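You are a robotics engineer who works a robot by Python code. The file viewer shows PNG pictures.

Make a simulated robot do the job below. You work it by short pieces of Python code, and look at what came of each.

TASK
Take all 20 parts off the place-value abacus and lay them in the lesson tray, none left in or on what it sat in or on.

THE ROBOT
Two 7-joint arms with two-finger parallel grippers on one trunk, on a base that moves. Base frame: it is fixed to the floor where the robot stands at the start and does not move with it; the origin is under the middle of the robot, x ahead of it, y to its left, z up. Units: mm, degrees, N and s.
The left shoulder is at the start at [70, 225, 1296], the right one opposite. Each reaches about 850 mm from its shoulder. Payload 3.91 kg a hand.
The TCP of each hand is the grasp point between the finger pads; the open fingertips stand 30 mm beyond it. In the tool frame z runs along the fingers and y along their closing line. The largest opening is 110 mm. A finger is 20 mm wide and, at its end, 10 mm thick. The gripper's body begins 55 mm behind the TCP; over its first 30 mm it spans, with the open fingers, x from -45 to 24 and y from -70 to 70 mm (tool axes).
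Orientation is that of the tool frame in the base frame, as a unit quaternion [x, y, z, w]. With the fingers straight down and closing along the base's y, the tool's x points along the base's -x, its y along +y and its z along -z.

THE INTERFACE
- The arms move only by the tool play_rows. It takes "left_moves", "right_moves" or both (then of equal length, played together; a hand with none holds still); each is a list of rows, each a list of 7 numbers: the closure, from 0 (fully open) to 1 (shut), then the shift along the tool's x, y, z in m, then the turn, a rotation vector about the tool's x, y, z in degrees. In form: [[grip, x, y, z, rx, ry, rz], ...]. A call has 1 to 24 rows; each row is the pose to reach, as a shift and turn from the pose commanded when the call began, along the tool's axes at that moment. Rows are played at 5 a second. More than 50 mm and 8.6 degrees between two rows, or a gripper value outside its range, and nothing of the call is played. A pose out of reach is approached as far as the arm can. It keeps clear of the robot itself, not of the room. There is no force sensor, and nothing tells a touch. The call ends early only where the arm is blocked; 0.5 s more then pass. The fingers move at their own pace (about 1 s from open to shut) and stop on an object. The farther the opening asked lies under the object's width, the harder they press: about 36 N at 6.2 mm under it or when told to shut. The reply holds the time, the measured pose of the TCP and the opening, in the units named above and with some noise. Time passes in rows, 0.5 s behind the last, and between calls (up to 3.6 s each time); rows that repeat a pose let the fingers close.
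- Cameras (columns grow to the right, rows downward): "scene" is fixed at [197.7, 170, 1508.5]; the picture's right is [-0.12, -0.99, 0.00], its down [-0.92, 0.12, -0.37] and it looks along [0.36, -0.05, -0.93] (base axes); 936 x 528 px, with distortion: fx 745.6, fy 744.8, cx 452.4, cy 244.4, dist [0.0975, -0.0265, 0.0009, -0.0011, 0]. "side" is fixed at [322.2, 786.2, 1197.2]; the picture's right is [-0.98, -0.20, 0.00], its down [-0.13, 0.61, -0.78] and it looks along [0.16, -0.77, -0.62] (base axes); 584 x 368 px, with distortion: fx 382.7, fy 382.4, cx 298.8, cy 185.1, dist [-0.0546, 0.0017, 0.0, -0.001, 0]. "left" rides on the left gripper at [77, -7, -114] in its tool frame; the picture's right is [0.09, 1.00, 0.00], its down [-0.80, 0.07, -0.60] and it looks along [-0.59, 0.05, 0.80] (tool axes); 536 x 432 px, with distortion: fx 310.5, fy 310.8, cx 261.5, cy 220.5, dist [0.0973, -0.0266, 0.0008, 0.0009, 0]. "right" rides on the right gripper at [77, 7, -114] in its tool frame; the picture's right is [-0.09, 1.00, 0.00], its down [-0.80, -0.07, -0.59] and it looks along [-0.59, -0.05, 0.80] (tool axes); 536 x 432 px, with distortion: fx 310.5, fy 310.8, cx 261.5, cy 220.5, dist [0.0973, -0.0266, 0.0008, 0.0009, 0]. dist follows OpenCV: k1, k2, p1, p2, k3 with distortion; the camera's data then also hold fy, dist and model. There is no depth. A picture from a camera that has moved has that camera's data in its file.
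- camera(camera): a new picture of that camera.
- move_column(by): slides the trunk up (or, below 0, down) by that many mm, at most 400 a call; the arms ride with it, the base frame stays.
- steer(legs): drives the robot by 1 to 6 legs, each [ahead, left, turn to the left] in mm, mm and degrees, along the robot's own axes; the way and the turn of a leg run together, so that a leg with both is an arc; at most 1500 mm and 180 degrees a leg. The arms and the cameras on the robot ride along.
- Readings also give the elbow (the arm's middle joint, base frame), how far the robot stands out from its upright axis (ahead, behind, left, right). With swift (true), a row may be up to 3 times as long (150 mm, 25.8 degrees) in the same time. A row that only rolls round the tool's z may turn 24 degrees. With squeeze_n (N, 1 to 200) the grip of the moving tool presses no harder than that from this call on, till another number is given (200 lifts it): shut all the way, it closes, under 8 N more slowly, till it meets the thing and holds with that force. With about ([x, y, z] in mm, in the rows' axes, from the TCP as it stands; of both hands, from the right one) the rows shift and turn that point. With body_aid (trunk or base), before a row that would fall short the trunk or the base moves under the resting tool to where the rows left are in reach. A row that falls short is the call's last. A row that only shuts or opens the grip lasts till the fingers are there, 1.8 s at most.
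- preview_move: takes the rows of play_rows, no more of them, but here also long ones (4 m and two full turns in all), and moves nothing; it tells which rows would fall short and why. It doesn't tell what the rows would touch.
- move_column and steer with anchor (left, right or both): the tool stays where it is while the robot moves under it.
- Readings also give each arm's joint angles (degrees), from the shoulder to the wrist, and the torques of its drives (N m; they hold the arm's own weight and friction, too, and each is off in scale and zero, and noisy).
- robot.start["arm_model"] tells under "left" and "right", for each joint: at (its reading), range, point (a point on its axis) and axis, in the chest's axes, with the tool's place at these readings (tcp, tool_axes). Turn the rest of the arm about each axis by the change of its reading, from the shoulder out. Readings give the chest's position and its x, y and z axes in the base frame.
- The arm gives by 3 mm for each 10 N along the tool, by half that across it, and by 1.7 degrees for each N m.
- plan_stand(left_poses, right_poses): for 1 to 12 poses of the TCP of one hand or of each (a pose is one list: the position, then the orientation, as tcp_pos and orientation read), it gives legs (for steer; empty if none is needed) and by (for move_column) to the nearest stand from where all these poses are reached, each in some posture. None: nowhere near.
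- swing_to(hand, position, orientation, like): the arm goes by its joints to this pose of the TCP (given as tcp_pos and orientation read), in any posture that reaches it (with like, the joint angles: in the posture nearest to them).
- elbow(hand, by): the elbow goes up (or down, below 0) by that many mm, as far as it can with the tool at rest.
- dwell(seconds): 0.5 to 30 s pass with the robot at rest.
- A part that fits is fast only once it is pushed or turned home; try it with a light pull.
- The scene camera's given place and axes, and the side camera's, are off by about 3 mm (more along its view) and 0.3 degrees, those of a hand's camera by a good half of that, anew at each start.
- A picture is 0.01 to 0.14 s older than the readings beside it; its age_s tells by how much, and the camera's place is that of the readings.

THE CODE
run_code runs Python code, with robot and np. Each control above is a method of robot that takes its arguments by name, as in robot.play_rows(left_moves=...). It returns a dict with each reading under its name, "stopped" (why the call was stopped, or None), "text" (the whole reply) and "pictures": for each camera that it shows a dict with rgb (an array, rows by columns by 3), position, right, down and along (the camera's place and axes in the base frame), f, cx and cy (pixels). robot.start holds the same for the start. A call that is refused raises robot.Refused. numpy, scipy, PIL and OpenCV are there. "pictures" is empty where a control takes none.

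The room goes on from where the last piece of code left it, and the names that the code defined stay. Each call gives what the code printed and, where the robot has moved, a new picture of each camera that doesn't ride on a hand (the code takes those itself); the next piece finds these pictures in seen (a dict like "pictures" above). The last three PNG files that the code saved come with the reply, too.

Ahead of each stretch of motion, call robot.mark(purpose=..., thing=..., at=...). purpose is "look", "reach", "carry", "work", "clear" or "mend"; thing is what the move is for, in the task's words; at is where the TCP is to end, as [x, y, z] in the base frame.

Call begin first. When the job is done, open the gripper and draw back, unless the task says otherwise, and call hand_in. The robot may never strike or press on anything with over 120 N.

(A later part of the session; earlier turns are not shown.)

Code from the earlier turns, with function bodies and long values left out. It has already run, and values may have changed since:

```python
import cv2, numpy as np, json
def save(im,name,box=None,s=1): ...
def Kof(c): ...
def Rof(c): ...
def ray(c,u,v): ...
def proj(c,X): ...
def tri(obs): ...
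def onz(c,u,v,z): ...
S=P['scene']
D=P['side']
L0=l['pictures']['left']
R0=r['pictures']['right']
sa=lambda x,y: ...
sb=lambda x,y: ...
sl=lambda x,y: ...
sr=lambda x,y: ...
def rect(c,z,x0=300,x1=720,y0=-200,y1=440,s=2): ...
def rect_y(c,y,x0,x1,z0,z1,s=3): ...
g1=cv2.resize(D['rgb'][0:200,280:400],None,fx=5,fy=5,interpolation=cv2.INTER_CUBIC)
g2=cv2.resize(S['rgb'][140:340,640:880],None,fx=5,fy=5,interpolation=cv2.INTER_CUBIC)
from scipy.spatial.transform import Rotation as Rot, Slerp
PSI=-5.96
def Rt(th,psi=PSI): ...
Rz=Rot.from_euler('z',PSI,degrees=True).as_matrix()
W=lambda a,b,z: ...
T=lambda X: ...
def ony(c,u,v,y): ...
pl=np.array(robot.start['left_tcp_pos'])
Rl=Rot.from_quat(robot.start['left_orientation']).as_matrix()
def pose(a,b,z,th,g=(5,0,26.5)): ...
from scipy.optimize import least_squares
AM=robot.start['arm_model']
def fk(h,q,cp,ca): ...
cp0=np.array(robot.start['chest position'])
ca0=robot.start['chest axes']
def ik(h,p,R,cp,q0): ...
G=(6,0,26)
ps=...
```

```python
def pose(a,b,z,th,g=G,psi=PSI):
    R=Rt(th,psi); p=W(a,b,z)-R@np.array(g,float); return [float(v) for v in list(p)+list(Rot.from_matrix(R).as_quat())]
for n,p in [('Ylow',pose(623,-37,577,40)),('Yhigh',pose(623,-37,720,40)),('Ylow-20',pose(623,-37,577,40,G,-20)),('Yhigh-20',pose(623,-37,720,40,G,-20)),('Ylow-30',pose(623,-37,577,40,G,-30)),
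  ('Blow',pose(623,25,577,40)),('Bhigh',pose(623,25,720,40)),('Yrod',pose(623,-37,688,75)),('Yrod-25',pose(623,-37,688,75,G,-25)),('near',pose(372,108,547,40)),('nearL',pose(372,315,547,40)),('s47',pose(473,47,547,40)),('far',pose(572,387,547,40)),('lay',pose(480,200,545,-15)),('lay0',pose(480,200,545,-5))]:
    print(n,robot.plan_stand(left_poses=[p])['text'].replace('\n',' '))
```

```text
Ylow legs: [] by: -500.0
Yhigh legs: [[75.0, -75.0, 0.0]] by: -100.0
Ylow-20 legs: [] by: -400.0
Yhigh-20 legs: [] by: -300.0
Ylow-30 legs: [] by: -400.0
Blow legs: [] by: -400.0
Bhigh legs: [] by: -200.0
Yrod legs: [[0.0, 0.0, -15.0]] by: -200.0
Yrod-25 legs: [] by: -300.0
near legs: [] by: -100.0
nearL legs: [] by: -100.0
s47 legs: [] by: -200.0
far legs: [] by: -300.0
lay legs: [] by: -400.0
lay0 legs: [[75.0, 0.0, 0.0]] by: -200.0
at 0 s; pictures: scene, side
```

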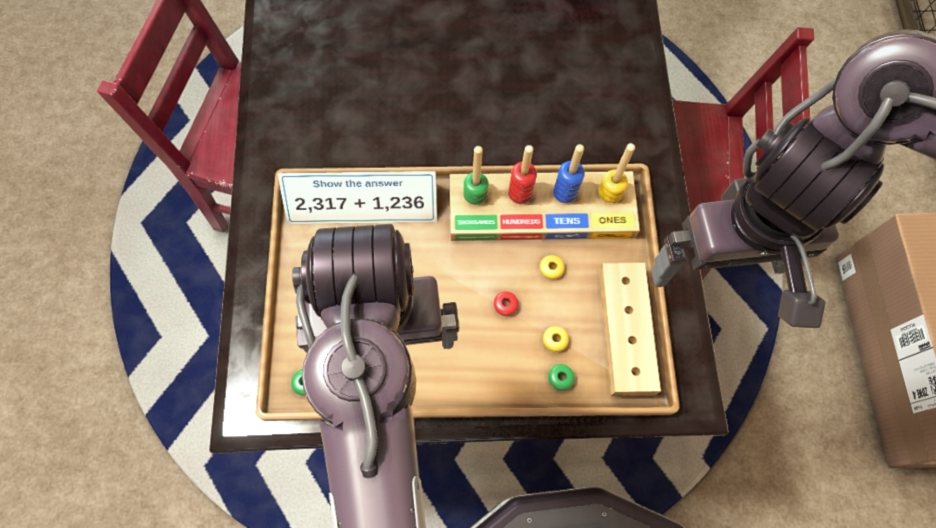

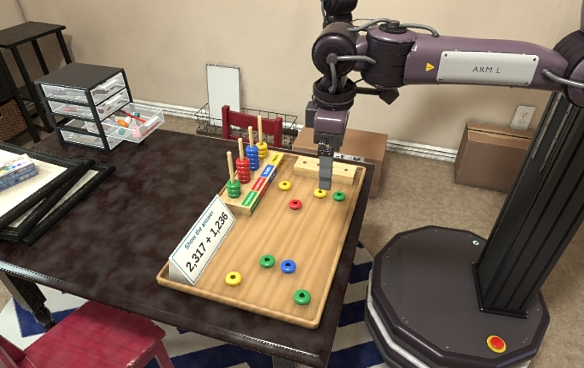

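```python
robot.mark(purpose='reach',thing='top green bead on the abacus',at=pose(623,150,605,40)[:3])
res=robot.move_column(by=-320,anchor='both')
print(res['text'])
```

```text
time_s: 0.9
left_tcp_pos: [383.4, 211.9, 812.9]
left_orientation: [0.002, 1.0, -0.004, 0.001]
left_gripper_width: 110.4
left_joint angles: [-10.5, -2.5, 3.7, 103.8, -8.7, -93.8, 4.4]
left_joint torques: [5.1, -0.14, 0.05, 9.85, 0.11, 0.02, 0.05]
left_elbow: [33.7, 212.7, 992.7]
left hand out of reach, approached as far as the arm can: row 1
right_tcp_pos: [421.1, -127.8, 815.9]
right_orientation: [-0.001, 1.0, 0.0, 0.002]
right_gripper_width: 110.1
right_joint angles: [43.6, 27.3, -65.2, 82.4, -84.1, -39.9, 134.0]
right_joint torques: [14.03, -1.62, 6.65, 4.29, -0.05, 0.08, 0.14]
right_elbow: [264.7, -346.4, 1096.9]
trunk travel left (down, up): [-784.0, 156.0]
robot x, y, heading: [-0.6, 2.8, -0.0]
stands out: [516.0, 268.0, 282.0, 441.0]
chest position: [-15.9, -18.0, 1293.2]
chest axes: [[0.9999, -0.001, 0.0125], [0.0008, 0.9999, 0.0143], [-0.0125, -0.0143, 0.9998]]
at 1 s; pictures: scene, side
```

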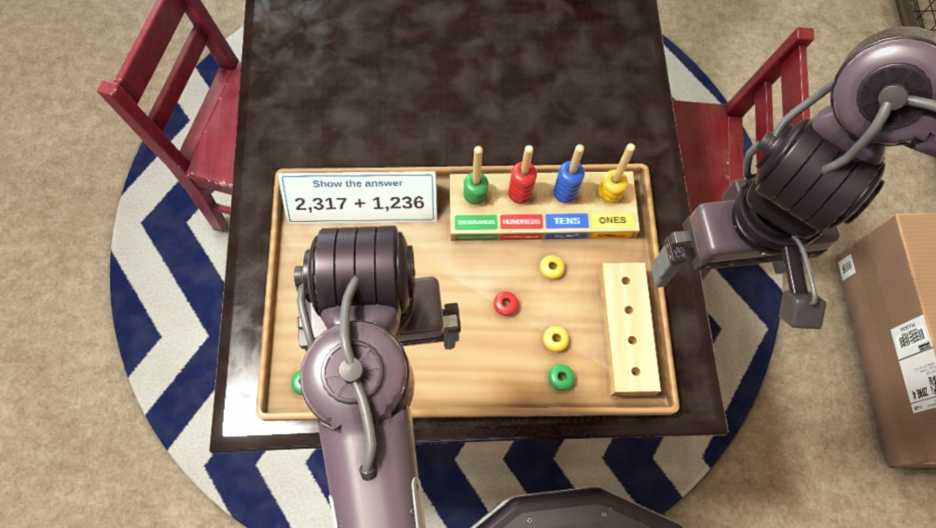

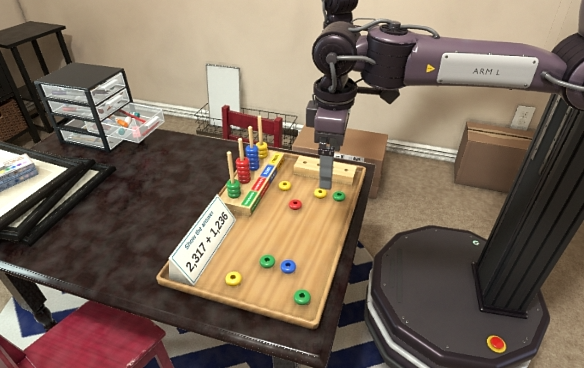

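```python
G=np.array([6,0,26.])
CMD={}
def meas(res,h): return np.array(res[h+'_tcp_pos'],float),Rot.from_quat(res[h+'_orientation']).as_matrix()
for h in('left','right'): CMD[h]=meas(res,h)
GR={'left':0.,'right':0.}
gw=lambda w: float(np.clip(1-w/110.,0,1))
def gp(h,g=None):
    p,R=CMD[h]; return T(p+R@(G if g is None else np.array(g,float)))
def fillet(pts,rad):
    pts=[np.array(p,float) for p in pts]; out=[pts[0]]
    if np.isscalar(rad): rad=[rad]*(len(pts)-2)
    for i in range(1,len(pts)-1):
        a,b,c=pts[i-1],pts[i],pts[i+1]; la=np.linalg.norm(b-a); lc=np.linalg.norm(c-b)
        r=rad[i-1]; ra,rc=(r,r) if np.isscalar(r) else r
        ra=min(ra,la*(1 if i==1 else .5)); rc=min(rc,lc*(1 if i==len(pts)-2 else .5))
        p0=b+(a-b)/la*ra; p2=b+(c-b)/lc*rc
        for t in np.linspace(0,1,15): out.append((1-t)**2*p0+2*t*(1-t)*b+t*t*p2)
    out.append(pts[-1]); return np.array(out)
def profile(Ltot,vmax,v0,v1,acc=14,nmin=1):
    n=nmin
    while True:
        v=np.array([min(vmax,v0+acc*i,v1+acc*(n-1-i)) for i in range(n)],float)
        if v.sum()>=Ltot: break
        n+=1
    return np.cumsum(v)/v.sum()
def path(h,pts,R1=None,rad=40,vmax=44,v0=18,v1=12,w=None,rot=(0,1),wspan=(0,.6),g=None,start=None,nmin=1,acc=14):
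    """pts: tray-frame waypoints of the grasp point; returns list of (grip,p,R)"""
    g=G if g is None else np.array(g,float)
    g0,p0,R0_=(GR[h],)+CMD[h] if start is None else start
    if R1 is None: R1=R0_
    C=fillet([T(p0+R0_@g)]+list(pts),rad); s=np.r_[0,np.cumsum(np.linalg.norm(np.diff(C,axis=0),axis=1))]
    rv=Rot.from_matrix(R0_.T@R1).as_rotvec()
    while True:
        fr=profile(s[-1],vmax,v0,v1,acc,nmin); out=[]; ok=True; pp,Rp=p0,R0_
        for f in fr:
            X=np.array([np.interp(f*s[-1],s,C[:,k]) for k in range(3)])
            u=np.clip((f-rot[0])/(rot[1]-rot[0]),0,1)
            R=R0_@Rot.from_rotvec(rv*u).as_matrix(); p=Rz@X-R@g
            gr=g0 if w is None else g0+(gw(w)-g0)*np.clip((f-wspan[0])/(wspan[1]-wspan[0]),0,1)
            if np.linalg.norm(p-pp)>49 or np.degrees(Rot.from_matrix(Rp.T@R).magnitude())>8.4: ok=False
            out.append((float(gr),p,R)); pp,Rp=p,R
        if ok: return out
        nmin=len(fr)+1
def rows(h,seq):
    p0,R0_=CMD[h]
    return [[float(g)]+[float(v) for v in R0_.T@(p-p0)/1000]+[float(v) for v in Rot.from_matrix(R0_.T@R).as_rotvec(degrees=True)] for g,p,R in seq]
def pack(seqs):
    n=max(len(s) for s in seqs.values())
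    return {h+'_moves':rows(h,s+[s[-1]]*(n-len(s))) for h,s in seqs.items()}
def preview(**seqs): 
    t=robot.preview_move(**pack(seqs))['text']; print(t); return t
LOG=[]
def play(squeeze=None,quiet=False,**seqs):
    global res
    kw=pack(seqs)
    if squeeze: kw['squeeze_n']=squeeze
    res=robot.play_rows(**kw)
    extra=[x for x in res['text'].split('\n') if not any(x.startswith(k) for k in('time_s','left_','right_','trunk travel','robot x','stands out','chest '))]
    for h,s in seqs.items():
        GR[h]=s[-1][0]; CMD[h]=(s[-1][1],s[-1][2]); p,R=meas(res,h)
        ep=T(p-CMD[h][0]); er=T(Rot.from_matrix(R@CMD[h][1].T).as_rotvec(degrees=True)); LOG.append((h,ep,er))
        if not quiet: print(h,'n',len(s),'t',res['time_s'],'at',T(p+R@G),'err',ep,np.round(er,2).tolist(),'w',res[h+'_gripper_width'],'q',res[h+'_joint angles'])
    if res['stopped'] or extra: print('!!',res['stopped'],extra); return False
    return True
print(gp('left'),gp('right'))
sL=path('left',[(500,205,790)],Rt(40),w=46,wspan=(0,1))
sR=path('right',[(520,-150,800)],Rt(40),w=46,wspan=(0,1),nmin=len(sL))
print(len(sL),len(sR)); preview(left=sL,right=sR)
```

```text
[353.4 249.8 786.9] [426.2 -84.  789.9]
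7 7
every row is in reach
at 1 s; pictures: scene, side
```

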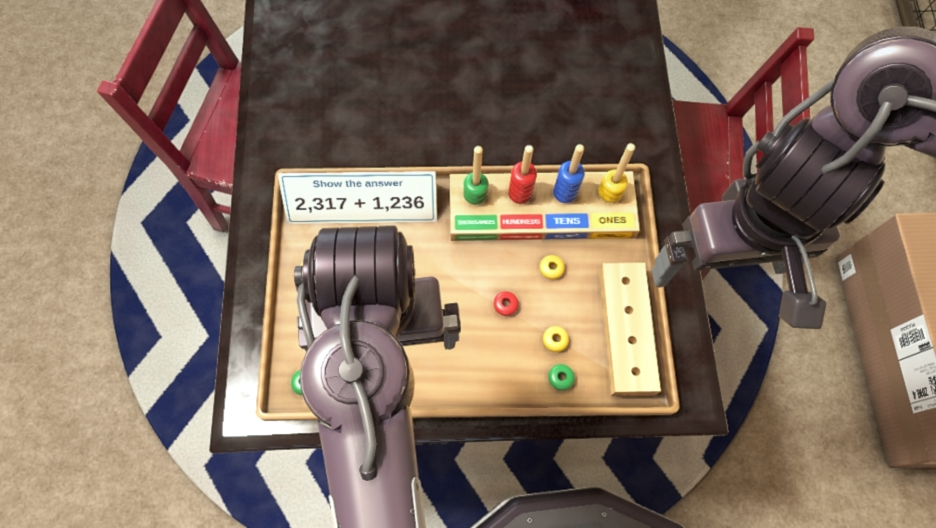

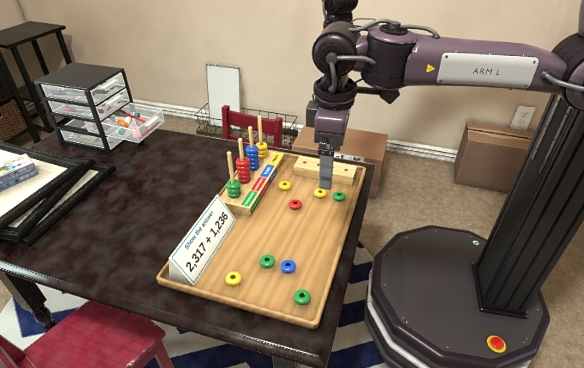

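```python
sL=path('left',[(535,170,690)],Rt(40),w=46,wspan=(0,1))
sR=path('right',[(540,-130,700)],Rt(40),w=46,wspan=(0,1),nmin=len(sL))
t=preview(left=sL,right=sR)
VIEWS=[]
def snap(h):
    r_=robot.camera(camera=h); c=r_['pictures'][h]; c=dict(c); c['hand']=h; c['cmd']=CMD[h]; c['meas']=meas(res,h); c['w']=res[h+'_gripper_width']; VIEWS.append(c); return c
if 'every row' in t:
    ok=play(left=sL,right=sR)
    if ok:
        res=robot.move_column(by=-310,anchor='both'); print(res['text'])
        for h in CMD:
            p,R=meas(res,h); print(h,T(p-CMD[h][0]),T(Rot.from_matrix(R@CMD[h][1].T).as_rotvec(degrees=True)))
        cl=snap('left');cr=snap('right'); save(np.hstack([cl['rgb'],cr['rgb']]),'c.png',None,1.7)
```

```text
every row is in reach
left n 8 t 3.7 at [536.6 172.5 687.2] err [ 1.6  2.6 -2.8] [-0.21, 0.18, 0.15] w 45.7 q [4.2, 2.9, -19.0, 66.5, 4.8, -31.2, 10.9]
right n 8 t 3.7 at [ 541.5 -129.   697.2] err [ 1.5  1.1 -2.8] [-0.27, 0.03, 0.0] w 46.1 q [40.2, 34.8, -93.7, 76.1, 1.2, -45.9, 96.1]
!! None ["left joints allow a turn about the tool's z of: [310.0, -40.0]", "right joints allow a turn about the tool's z of: [180.0, -320.0]"]
at 4 s; pictures: scene, side
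```

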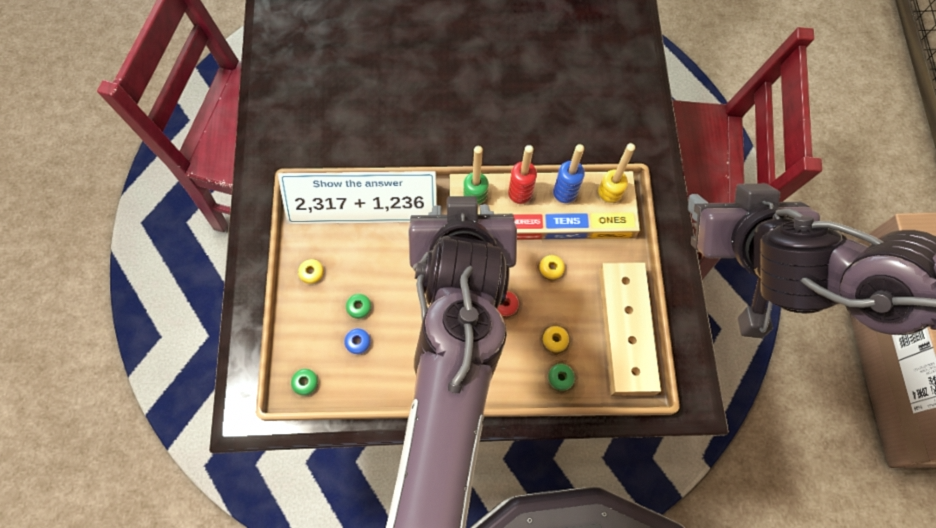

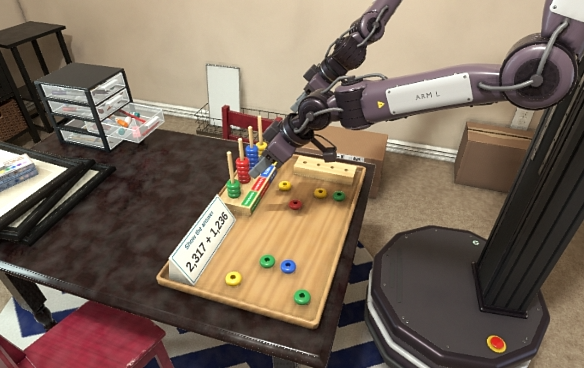

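```python
cl=snap('left');cr=snap('right')
res=robot.move_column(by=-310,anchor='both'); print(res['text'])
for h in CMD:
    p,R=meas(res,h); print(h,T(p-CMD[h][0]),T(Rot.from_matrix(R@CMD[h][1].T).as_rotvec(degrees=True)))
cl2=snap('left');cr2=snap('right'); save(np.hstack([cl2['rgb'],cr2['rgb']]),'c.png',None,1.7)
```

```text
time_s: 8.8
left_tcp_pos: [538.0, 117.3, 709.9]
left_orientation: [0.048, 0.939, -0.018, 0.339]
left_gripper_width: 45.7
left_joint angles: [6.6, 4.7, -17.8, 115.1, 9.4, -81.4, 4.3]
left_joint torques: [7.32, -1.77, 1.97, 9.42, 0.07, 0.57, 0.02]
left_elbow: [122.5, 241.5, 684.8]
right_tcp_pos: [513.1, -183.2, 720.9]
right_orientation: [0.046, 0.938, -0.02, 0.342]
right_gripper_width: 46.1
right_joint angles: [59.0, 45.4, -62.3, 115.0, -85.4, -54.3, 150.6]
right_joint torques: [13.34, -0.77, 8.03, 2.09, 0.45, -0.62, 0.13]
right_elbow: [265.9, -426.5, 872.8]
trunk travel left (down, up): [-474.0, 466.0]
robot x, y, heading: [-0.6, 2.7, -0.0]
stands out: [568.0, 268.0, 293.0, 514.0]
chest position: [-12.6, -14.7, 983.2]
chest axes: [[0.9999, -0.0004, 0.0122], [0.0002, 0.9999, 0.0147], [-0.0122, -0.0147, 0.9998]]
left [ 0.   2.5 -3.9] [-0.1  0.3  0.1]
right [ 1.5  1.1 -2.9] [-0.3 -0.1  0.2]
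at 9 s; pictures: scene, side, c.png
```

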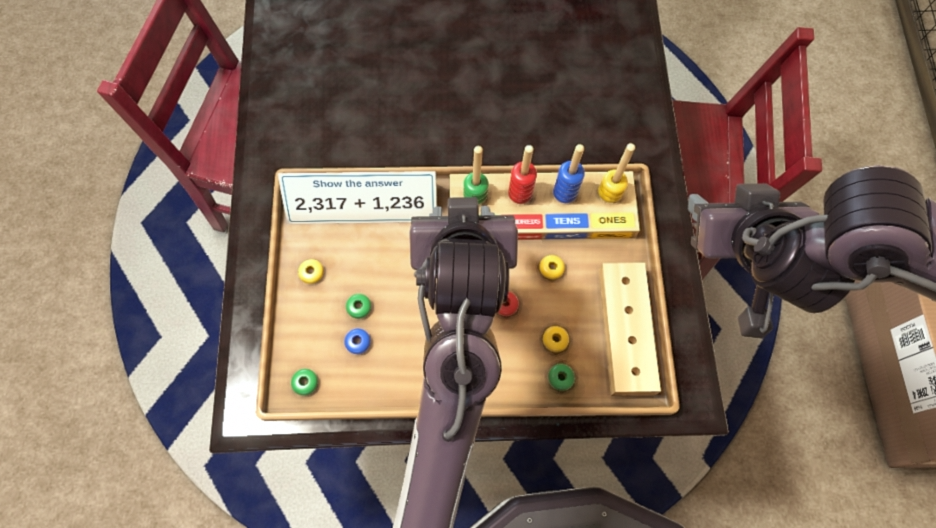

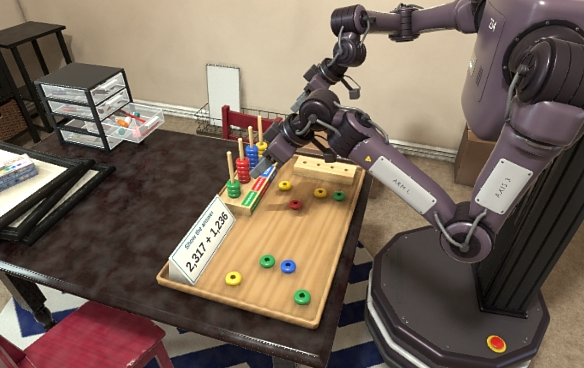

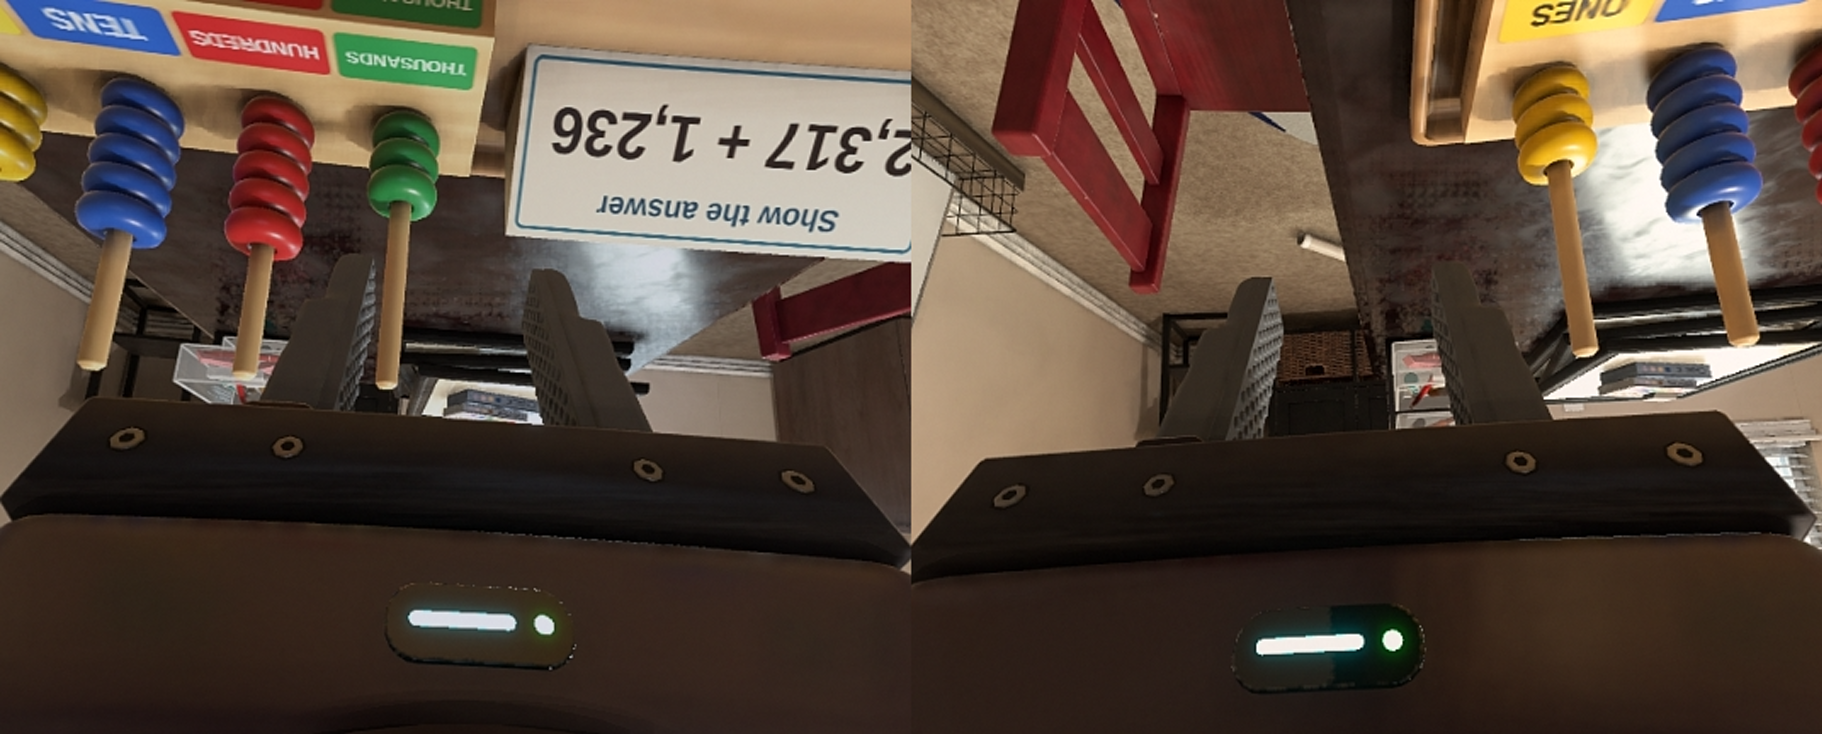

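```python
def overlay(c,curves,box=None,s=4,flip=True,gain=1.0):
    im=c['rgb']; 
    if box is None: box=(0,0,im.shape[1],im.shape[0])
    im=cv2.resize(im[box[1]:box[3],box[0]:box[2]],None,fx=s,fy=s,interpolation=cv2.INTER_CUBIC)
    if gain!=1: im=(255*(im/255.)**(1/gain)).astype(np.uint8)
    im=np.ascontiguousarray(im)
    for X,col in curves:
        p=(proj(c,X)-box[:2]+.5)*s-.5
        if len(p)==1: cv2.circle(im,tuple(int(v) for v in p[0]),3,col,1)
        else: cv2.polylines(im,[np.round(p*16).astype(np.int32)],False,col,1,cv2.LINE_AA,4)
    return np.ascontiguousarray(im[::-1,::-1]) if flip else im
def circ(a,b,z,r):
    t=np.linspace(0,2*np.pi,49); return np.array([W(a+r*np.cos(u),b+r*np.sin(u),z) for u in t])
def fingers(c):
    p,R=c['meas']; out=[]
    for sg in(-1,1):
        y=sg*c['w']/2
        out.append((np.array([p+R@np.array(v) for v in[(10,y,-20),(10,y,30),(-10,y,30),(-10,y,-20)]]),(255,0,255)))
        out.append((np.array([p+R@np.array(v) for v in[(10,y,30),(10,y+sg*10,30)]]),(255,0,255)))
    return out
ROD={k:T(v)[:2] for k,v in dict(G=[635.7,84.4,0],R=[629.9,22.1,0],B=[622.9,-39.4,0],Y=[616.3,-101.3,0]).items()}
NB=dict(G=3,R=5,B=5,Y=3); ZB=570.;PITCH=14.;RB=17.;ZT=702.
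def model():
    cv=[]
    for k,(a,b) in ROD.items():
        cv.append((circ(a,b,ZT,5),(0,255,255)))
        for i in range(NB[k]): cv.append((circ(a,b,ZB+PITCH*(i+.5),RB),(255,255,255)))
    return cv
print(ROD)
save(overlay(cl2,model()+fingers(cl2),(0,0,400,250),4,False,1.3),'a.png')
save(overlay(cr2,model()+fingers(cr2),(136,0,536,250),4,False,1.3),'b.png')
```

```text
{'G': array([623.5, 150. ]), 'R': array([624.2,  87.4]), 'B': array([623.6,  25.5]), 'Y': array([623.5, -36.8])}
at 9 s; pictures: a.png, b.png
```

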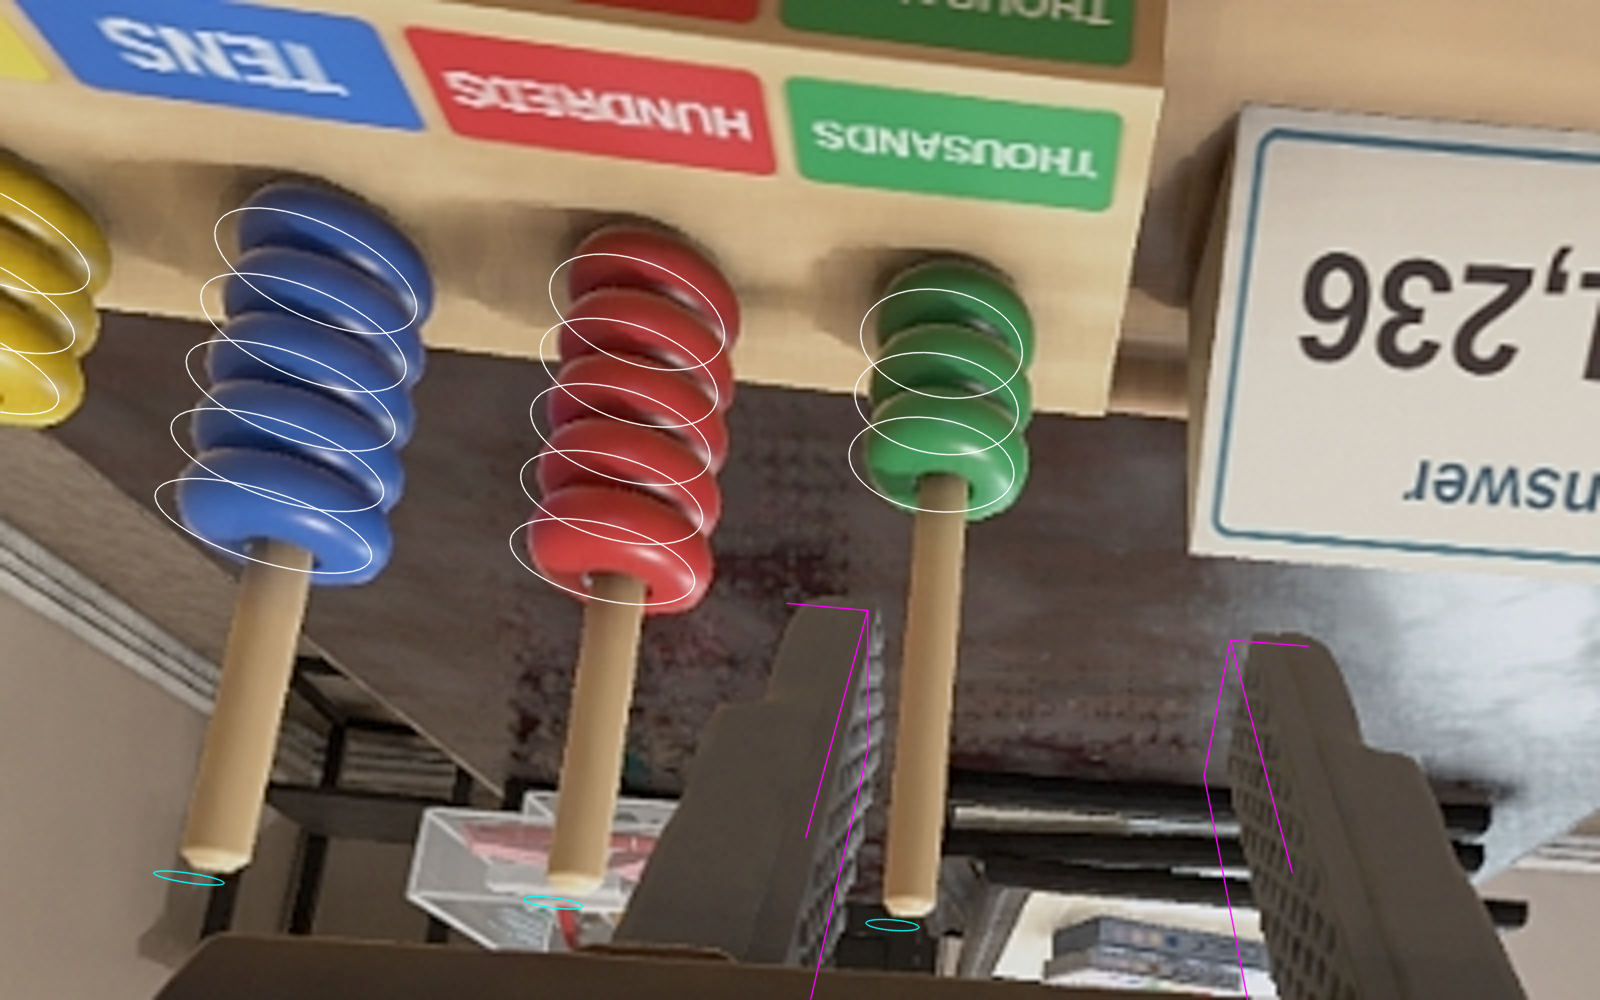

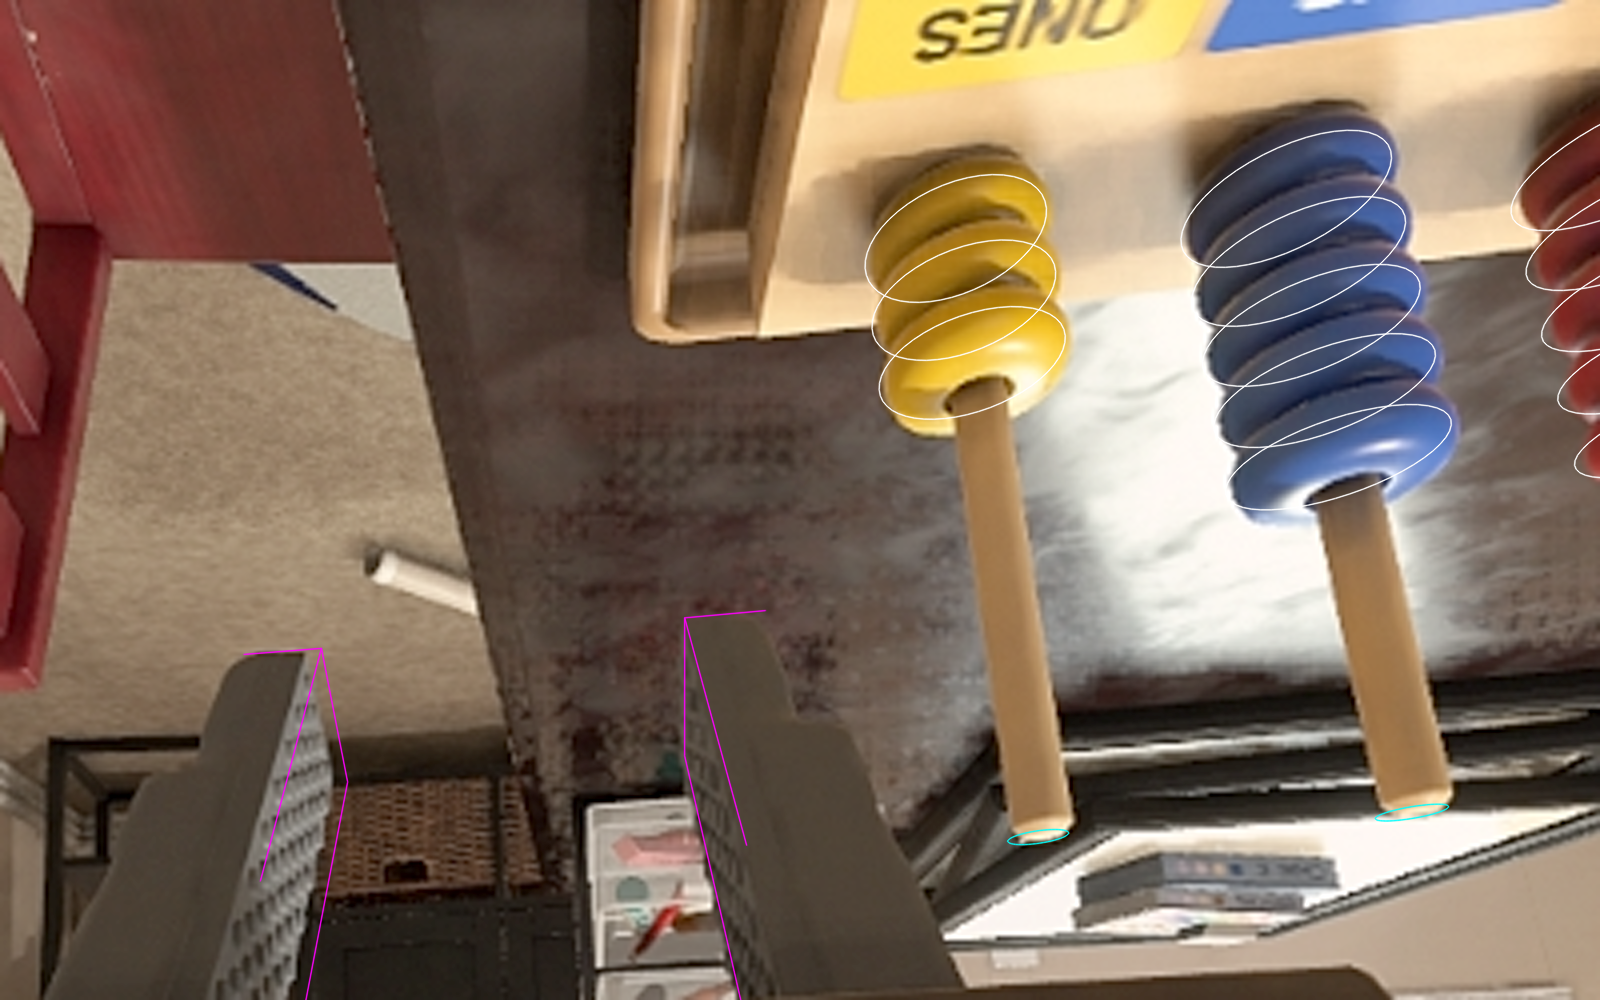

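```python
def play(squeeze=None,quiet=False,**seqs):
    global res
    kw=pack(seqs)
    if squeeze: kw['squeeze_n']=squeeze
    res=robot.play_rows(**kw)
    extra=[x for x in res['text'].split('\n') if not any(x.startswith(k) for k in('time_s','left_','right_','trunk travel','robot x','stands out','chest ')) and 'joints allow a turn' not in x]
    for h,s in seqs.items():
        GR[h]=s[-1][0]; CMD[h]=(s[-1][1],s[-1][2]); p,R=meas(res,h)
        ep=T(p-CMD[h][0]); er=T(Rot.from_matrix(R@CMD[h][1].T).as_rotvec(degrees=True)); LOG.append((h,ep,er))
        if not quiet: print(h,'n',len(s),'t',res['time_s'],'at',T(p+R@G),'err',ep,np.round(er,2).tolist(),'w',res[h+'_gripper_width'],'q',res[h+'_joint angles'])
    if res['stopped'] or extra: print('!!',res['stopped'],extra); return False
    return True
for h in CMD: CMD[h]=meas(res,h)
robot.mark(purpose='reach',thing='top green bead on the abacus',at=pose(623,151,604,40)[:3])
sL=path('left',[(585,151,620)],Rt(40),v1=10)
t=preview(left=sL)
if 'every row' in t:
    play(left=sL)
    cl3=snap('left')
    save(overlay(cl3,model()+fingers(cl3),(60,30,440,260),4,False,1.3),'a.png')
```

```text
every row is in reach
left n 5 t 10.8 at [585.4 150.6 623.3] err [ 0.4 -0.4  3.2] [-0.05, -0.17, 0.08] w 45.7 q [11.3, 2.9, -20.7, 98.5, 8.3, -69.4, 7.8]
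at 11 s; pictures: scene, side, a.png
```

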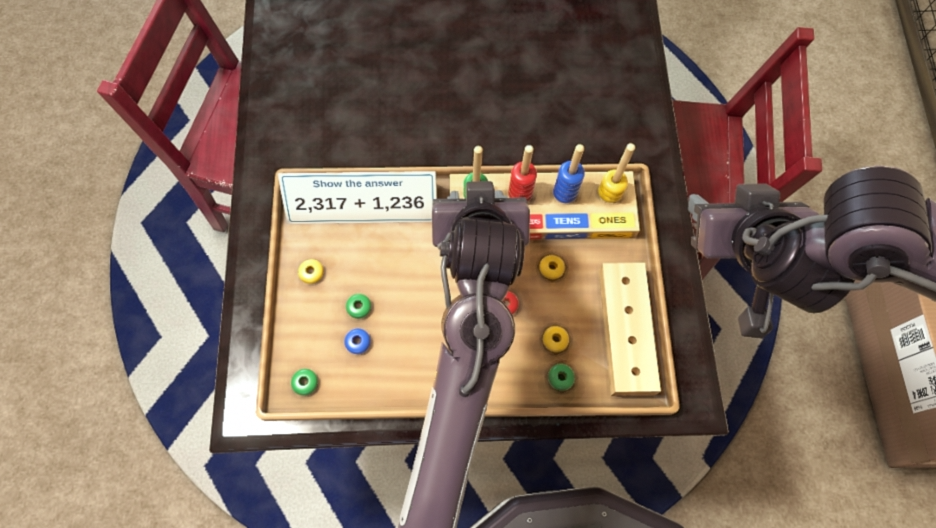

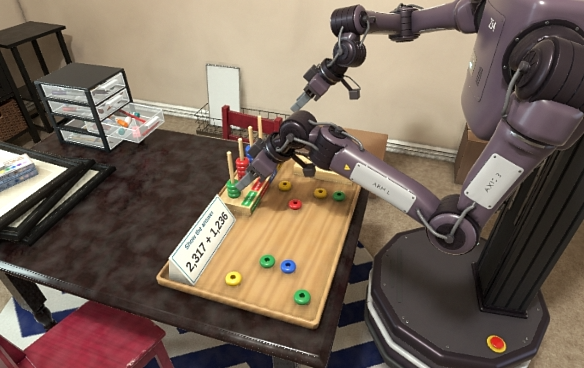

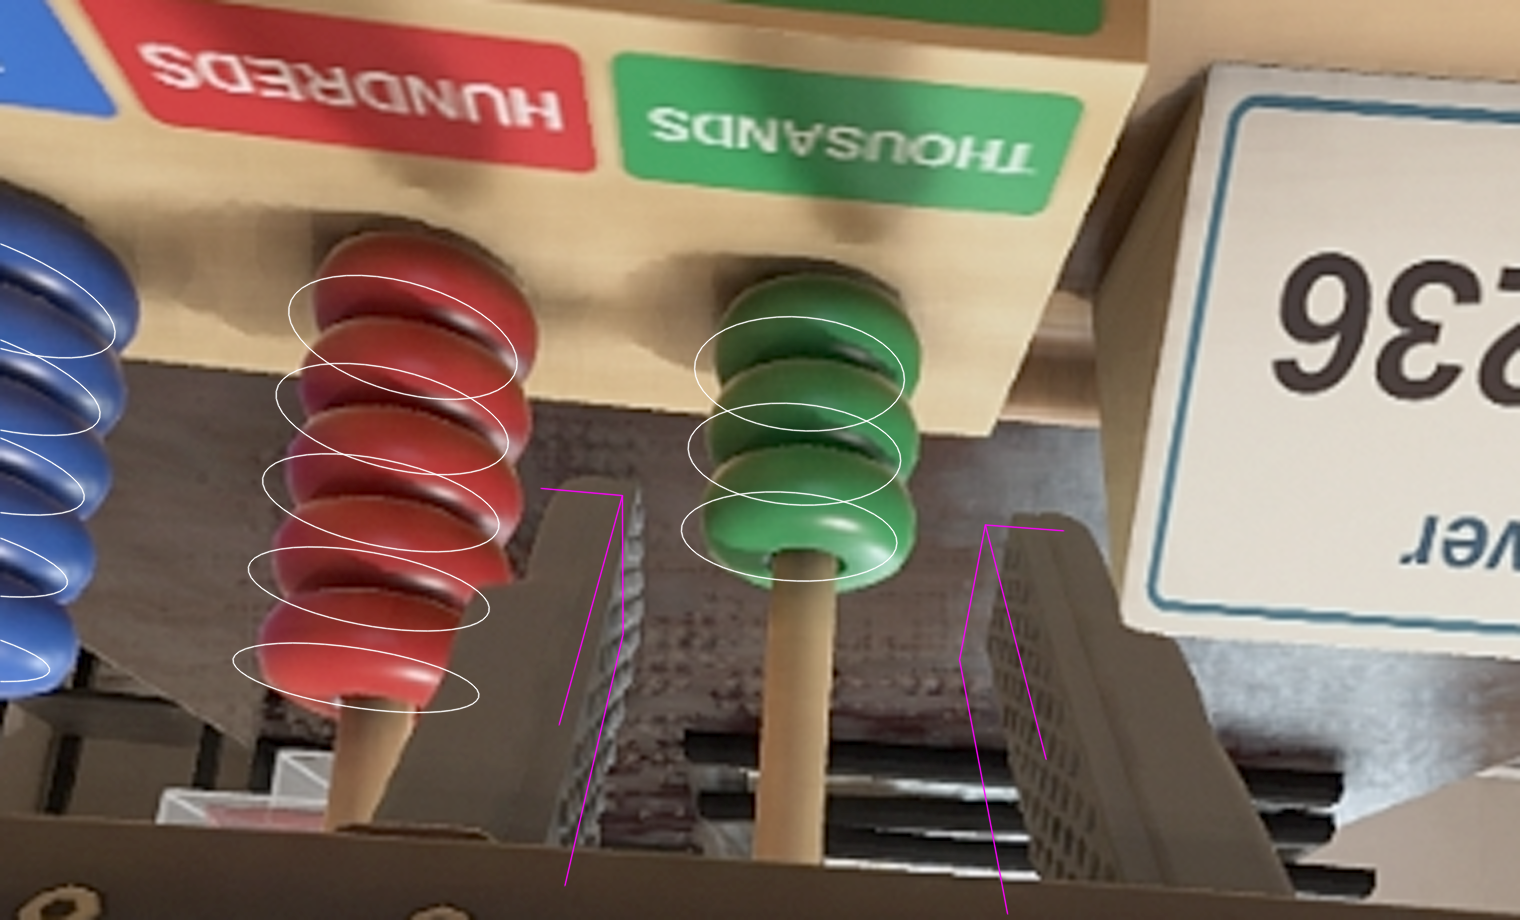

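```python
np.set_printoptions(precision=2,suppress=True)
def camtool(c):
    p,R=c['meas']; return R.T@(np.array(c['position'])-p), Rof(c)@R
for c in (cl,cl2,cl3): print(camtool(c)[0], c['age_s'])
for i in range(4):
    c=snap('left'); print(T(c['position']),T(cl3['position']),camtool(c)[0])
print(robot.camera(camera='left').keys())
print(res['text'])
cl4=c
save(overlay(cl4,[],(100,50,400,250),5,False,1.5),'a.png')
save(overlay(cl2,[],(0,0,320,240),5,False,1.5),'b.png')
```

```text
[  77.39   -5.31 -116.06] 0.028
[  76.99   -6.29 -115.26] 0.022
[  77.54   -5.81 -114.8 ] 0.043
[439.96 144.66 684.7 ] [439.96 144.66 684.7 ] [  77.54   -5.81 -114.8 ]
[439.96 144.66 684.7 ] [439.96 144.66 684.7 ] [  77.54   -5.81 -114.8 ]
[439.96 144.66 684.7 ] [439.96 144.66 684.7 ] [  77.54   -5.81 -114.8 ]
[439.96 144.66 684.7 ] [439.96 144.66 684.7 ] [  77.54   -5.81 -114.8 ]
dict_keys(['stopped', 'text', 'taken', 'pictures'])
time_s: 10.8
left_tcp_pos: [585.8, 90.3, 647.0]
left_orientation: [0.048, 0.938, -0.018, 0.343]
left_gripper_width: 45.7
left_joint angles: [11.3, 2.9, -20.7, 98.5, 8.3, -69.4, 7.8]
left_joint torques: [8.56, -2.17, 2.28, 10.01, 0.08, 0.56, 0.03]
left_elbow: [147.9, 234.2, 689.4]
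right_tcp_pos: [512.8, -183.1, 719.0]
right_orientation: [0.046, 0.938, -0.02, 0.342]
right_gripper_width: 46.1
right_joint angles: [58.8, 45.5, -62.3, 115.0, -85.2, -54.4, 150.5]
right_joint torques: [13.87, -0.4, 7.82, 2.14, 0.37, -0.57, 0.18]
right_elbow: [263.4, -425.2, 873.0]
left joints allow a turn about the tool's z of: [340.0, -40.0]
trunk travel left (down, up): [-474.0, 466.0]
robot x, y, heading: [-0.6, 2.7, -0.0]
stands out: [616.0, 268.0, 283.0, 515.0]
chest position: [-12.2, -15.0, 983.3]
chest axes: [[0.9999, -0.0004, 0.0119], [0.0002, 0.9999, 0.015], [-0.0119, -0.015, 0.9998]]
at 11 s; pictures: a.png, b.png
```

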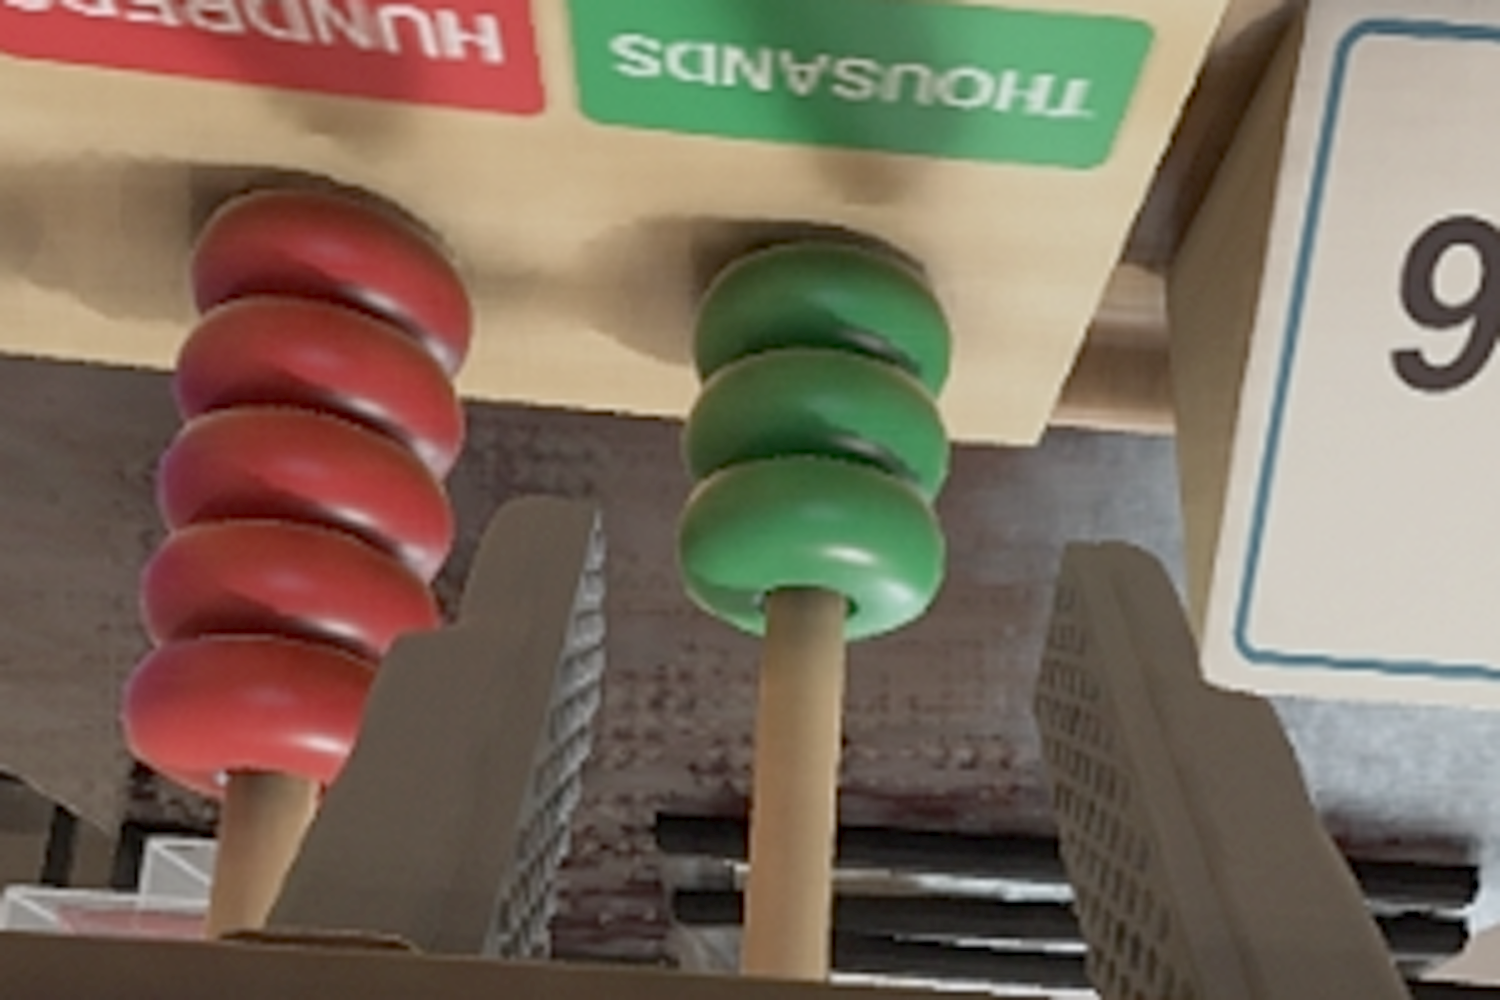

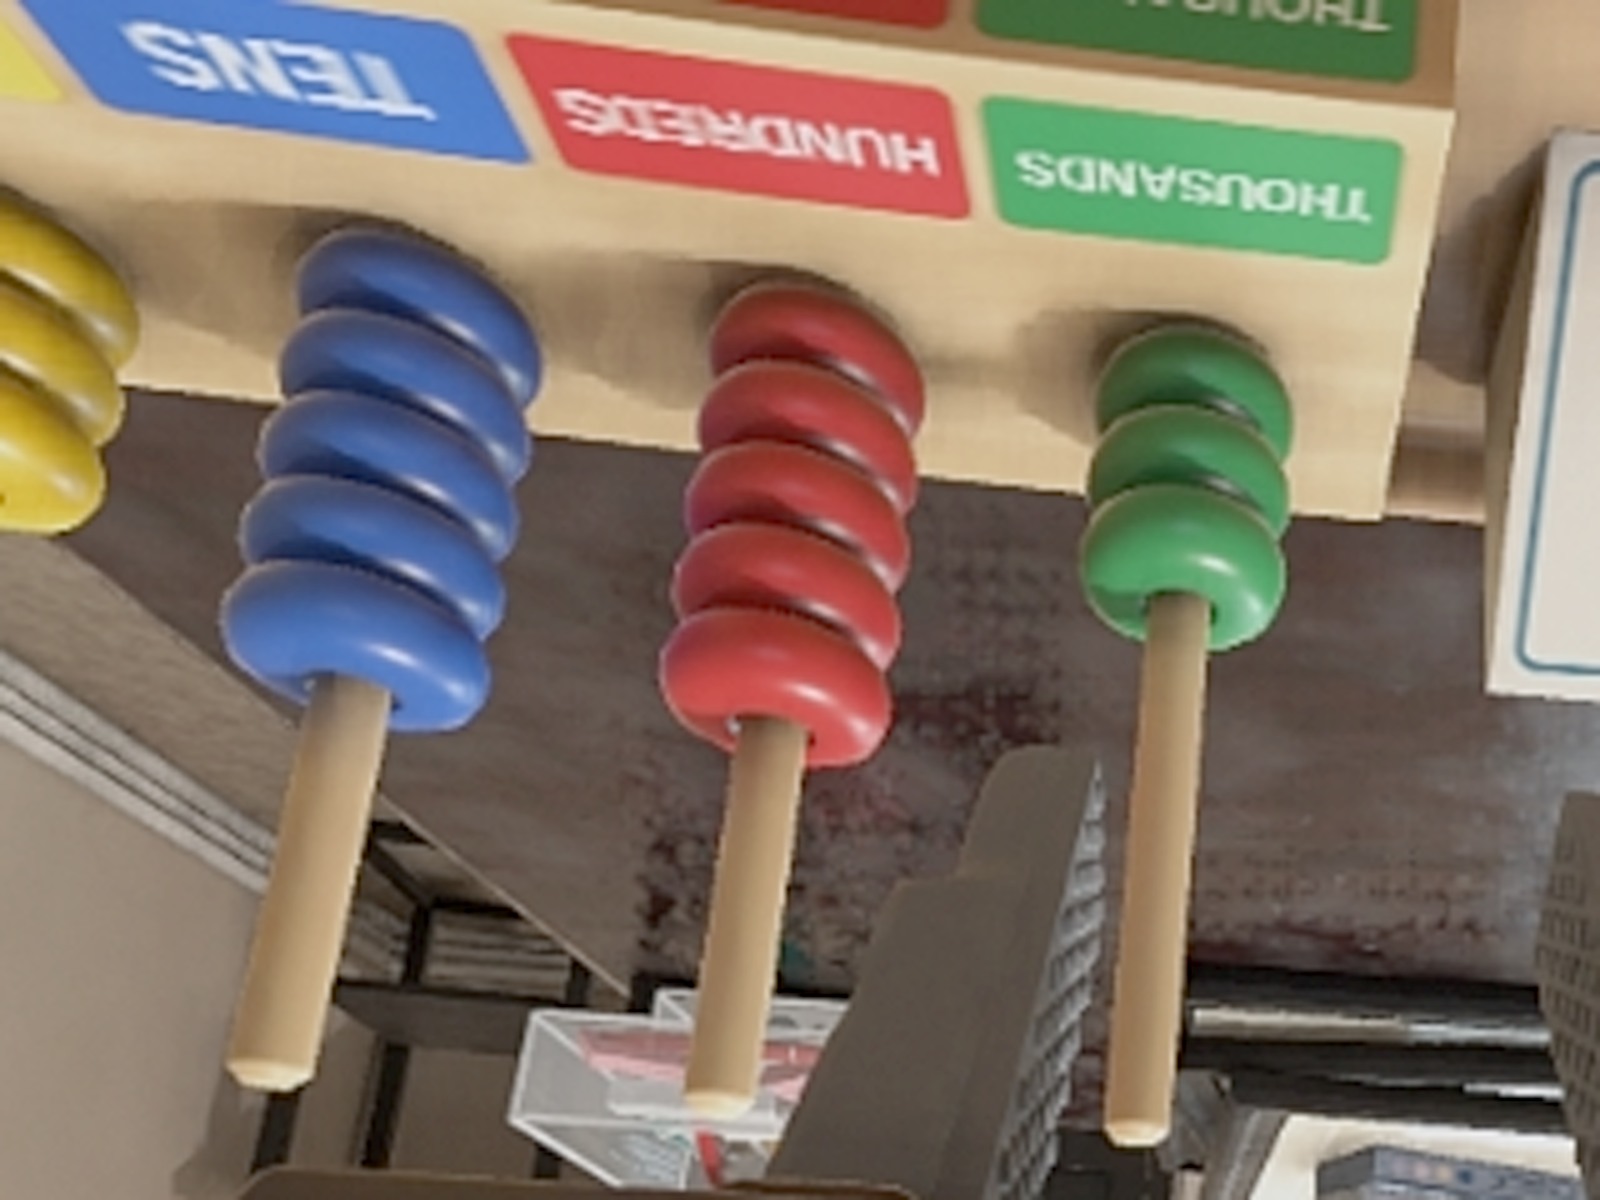

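```python
from scipy.spatial import ConvexHull
from scipy.ndimage import map_coordinates, gaussian_filter
from matplotlib.path import Path as MP
```

```text
Traceback (most recent call last):
  File "code14", line 4, in <module>
    from matplotlib.path import Path as MP
ModuleNotFoundError: No module named 'matplotlib'
at 11 s; pictures: none, as the robot has not moved
```

```python
from scipy.spatial import ConvexHull
from scipy.ndimage import map_coordinates, gaussian_filter
L0=dict(L0);R0=dict(R0)
L0.update(hand='left',meas=meas(robot.start,'left'),w=110.4);R0.update(hand='right',meas=meas(robot.start,'right'),w=110.1)
MOUNT={}
def setmount():
    for h,vs in(('left',[L0]),('right',[R0])):
        vs=vs+[c for c in VIEWS if c['hand']==h]
        u={tuple(np.round(c['position'],2)):c for c in vs}.values()
        ts=[camtool(c) for c in u]
        MOUNT[h]=(np.mean([t[0] for t in ts],0),Rot.from_matrix([t[1] for t in ts]).mean().as_matrix())
        print(h,len(ts),MOUNT[h][0],np.std([t[0] for t in ts],0),np.std([Rot.from_matrix(t[1].T@MOUNT[h][1]).as_rotvec(degrees=True) for t in ts],0))
setmount()
for h in MOUNT: print(MOUNT[h][1].round(4).tolist())
for c in [L0,cl,cl2,cl3,R0,cr,cr2]: print(c['hand'],camtool(c)[0],Rot.from_matrix(camtool(c)[1].T@MOUNT[c['hand']][1]).as_rotvec(degrees=True))
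```

```text
left 4 [  77.28   -6.16 -115.32] [0.21 0.71 0.46] [0.07 0.08 0.06]
right 3 [  77.9     6.22 -115.11] [0.31 0.14 0.45] [0.02 0.01 0.07]
[[0.0882, 0.9961, 0.0001], [-0.8005, 0.0709, -0.5951], [-0.5927, 0.0524, 0.8037]]
[[-0.088, 0.9961, -0.0005], [-0.8006, -0.071, -0.595], [-0.5927, -0.052, 0.8037]]
left [  77.19   -7.25 -115.16] [ 0.1  -0.09 -0.09]
left [  77.39   -5.31 -116.06] [0.02 0.14 0.07]
left [  76.99   -6.29 -115.26] [-0.03 -0.02 -0.  ]
left [  77.54   -5.81 -114.8 ] [-0.09 -0.03  0.03]
right [  77.46    6.03 -114.77] [0.02 0.01 0.02]
right [  78.08    6.29 -114.81] [-0.02 -0.02 -0.1 ]
right [  78.16    6.36 -115.75] [0.   0.01 0.08]
at 11 s; pictures: none, as the robot has not moved
```

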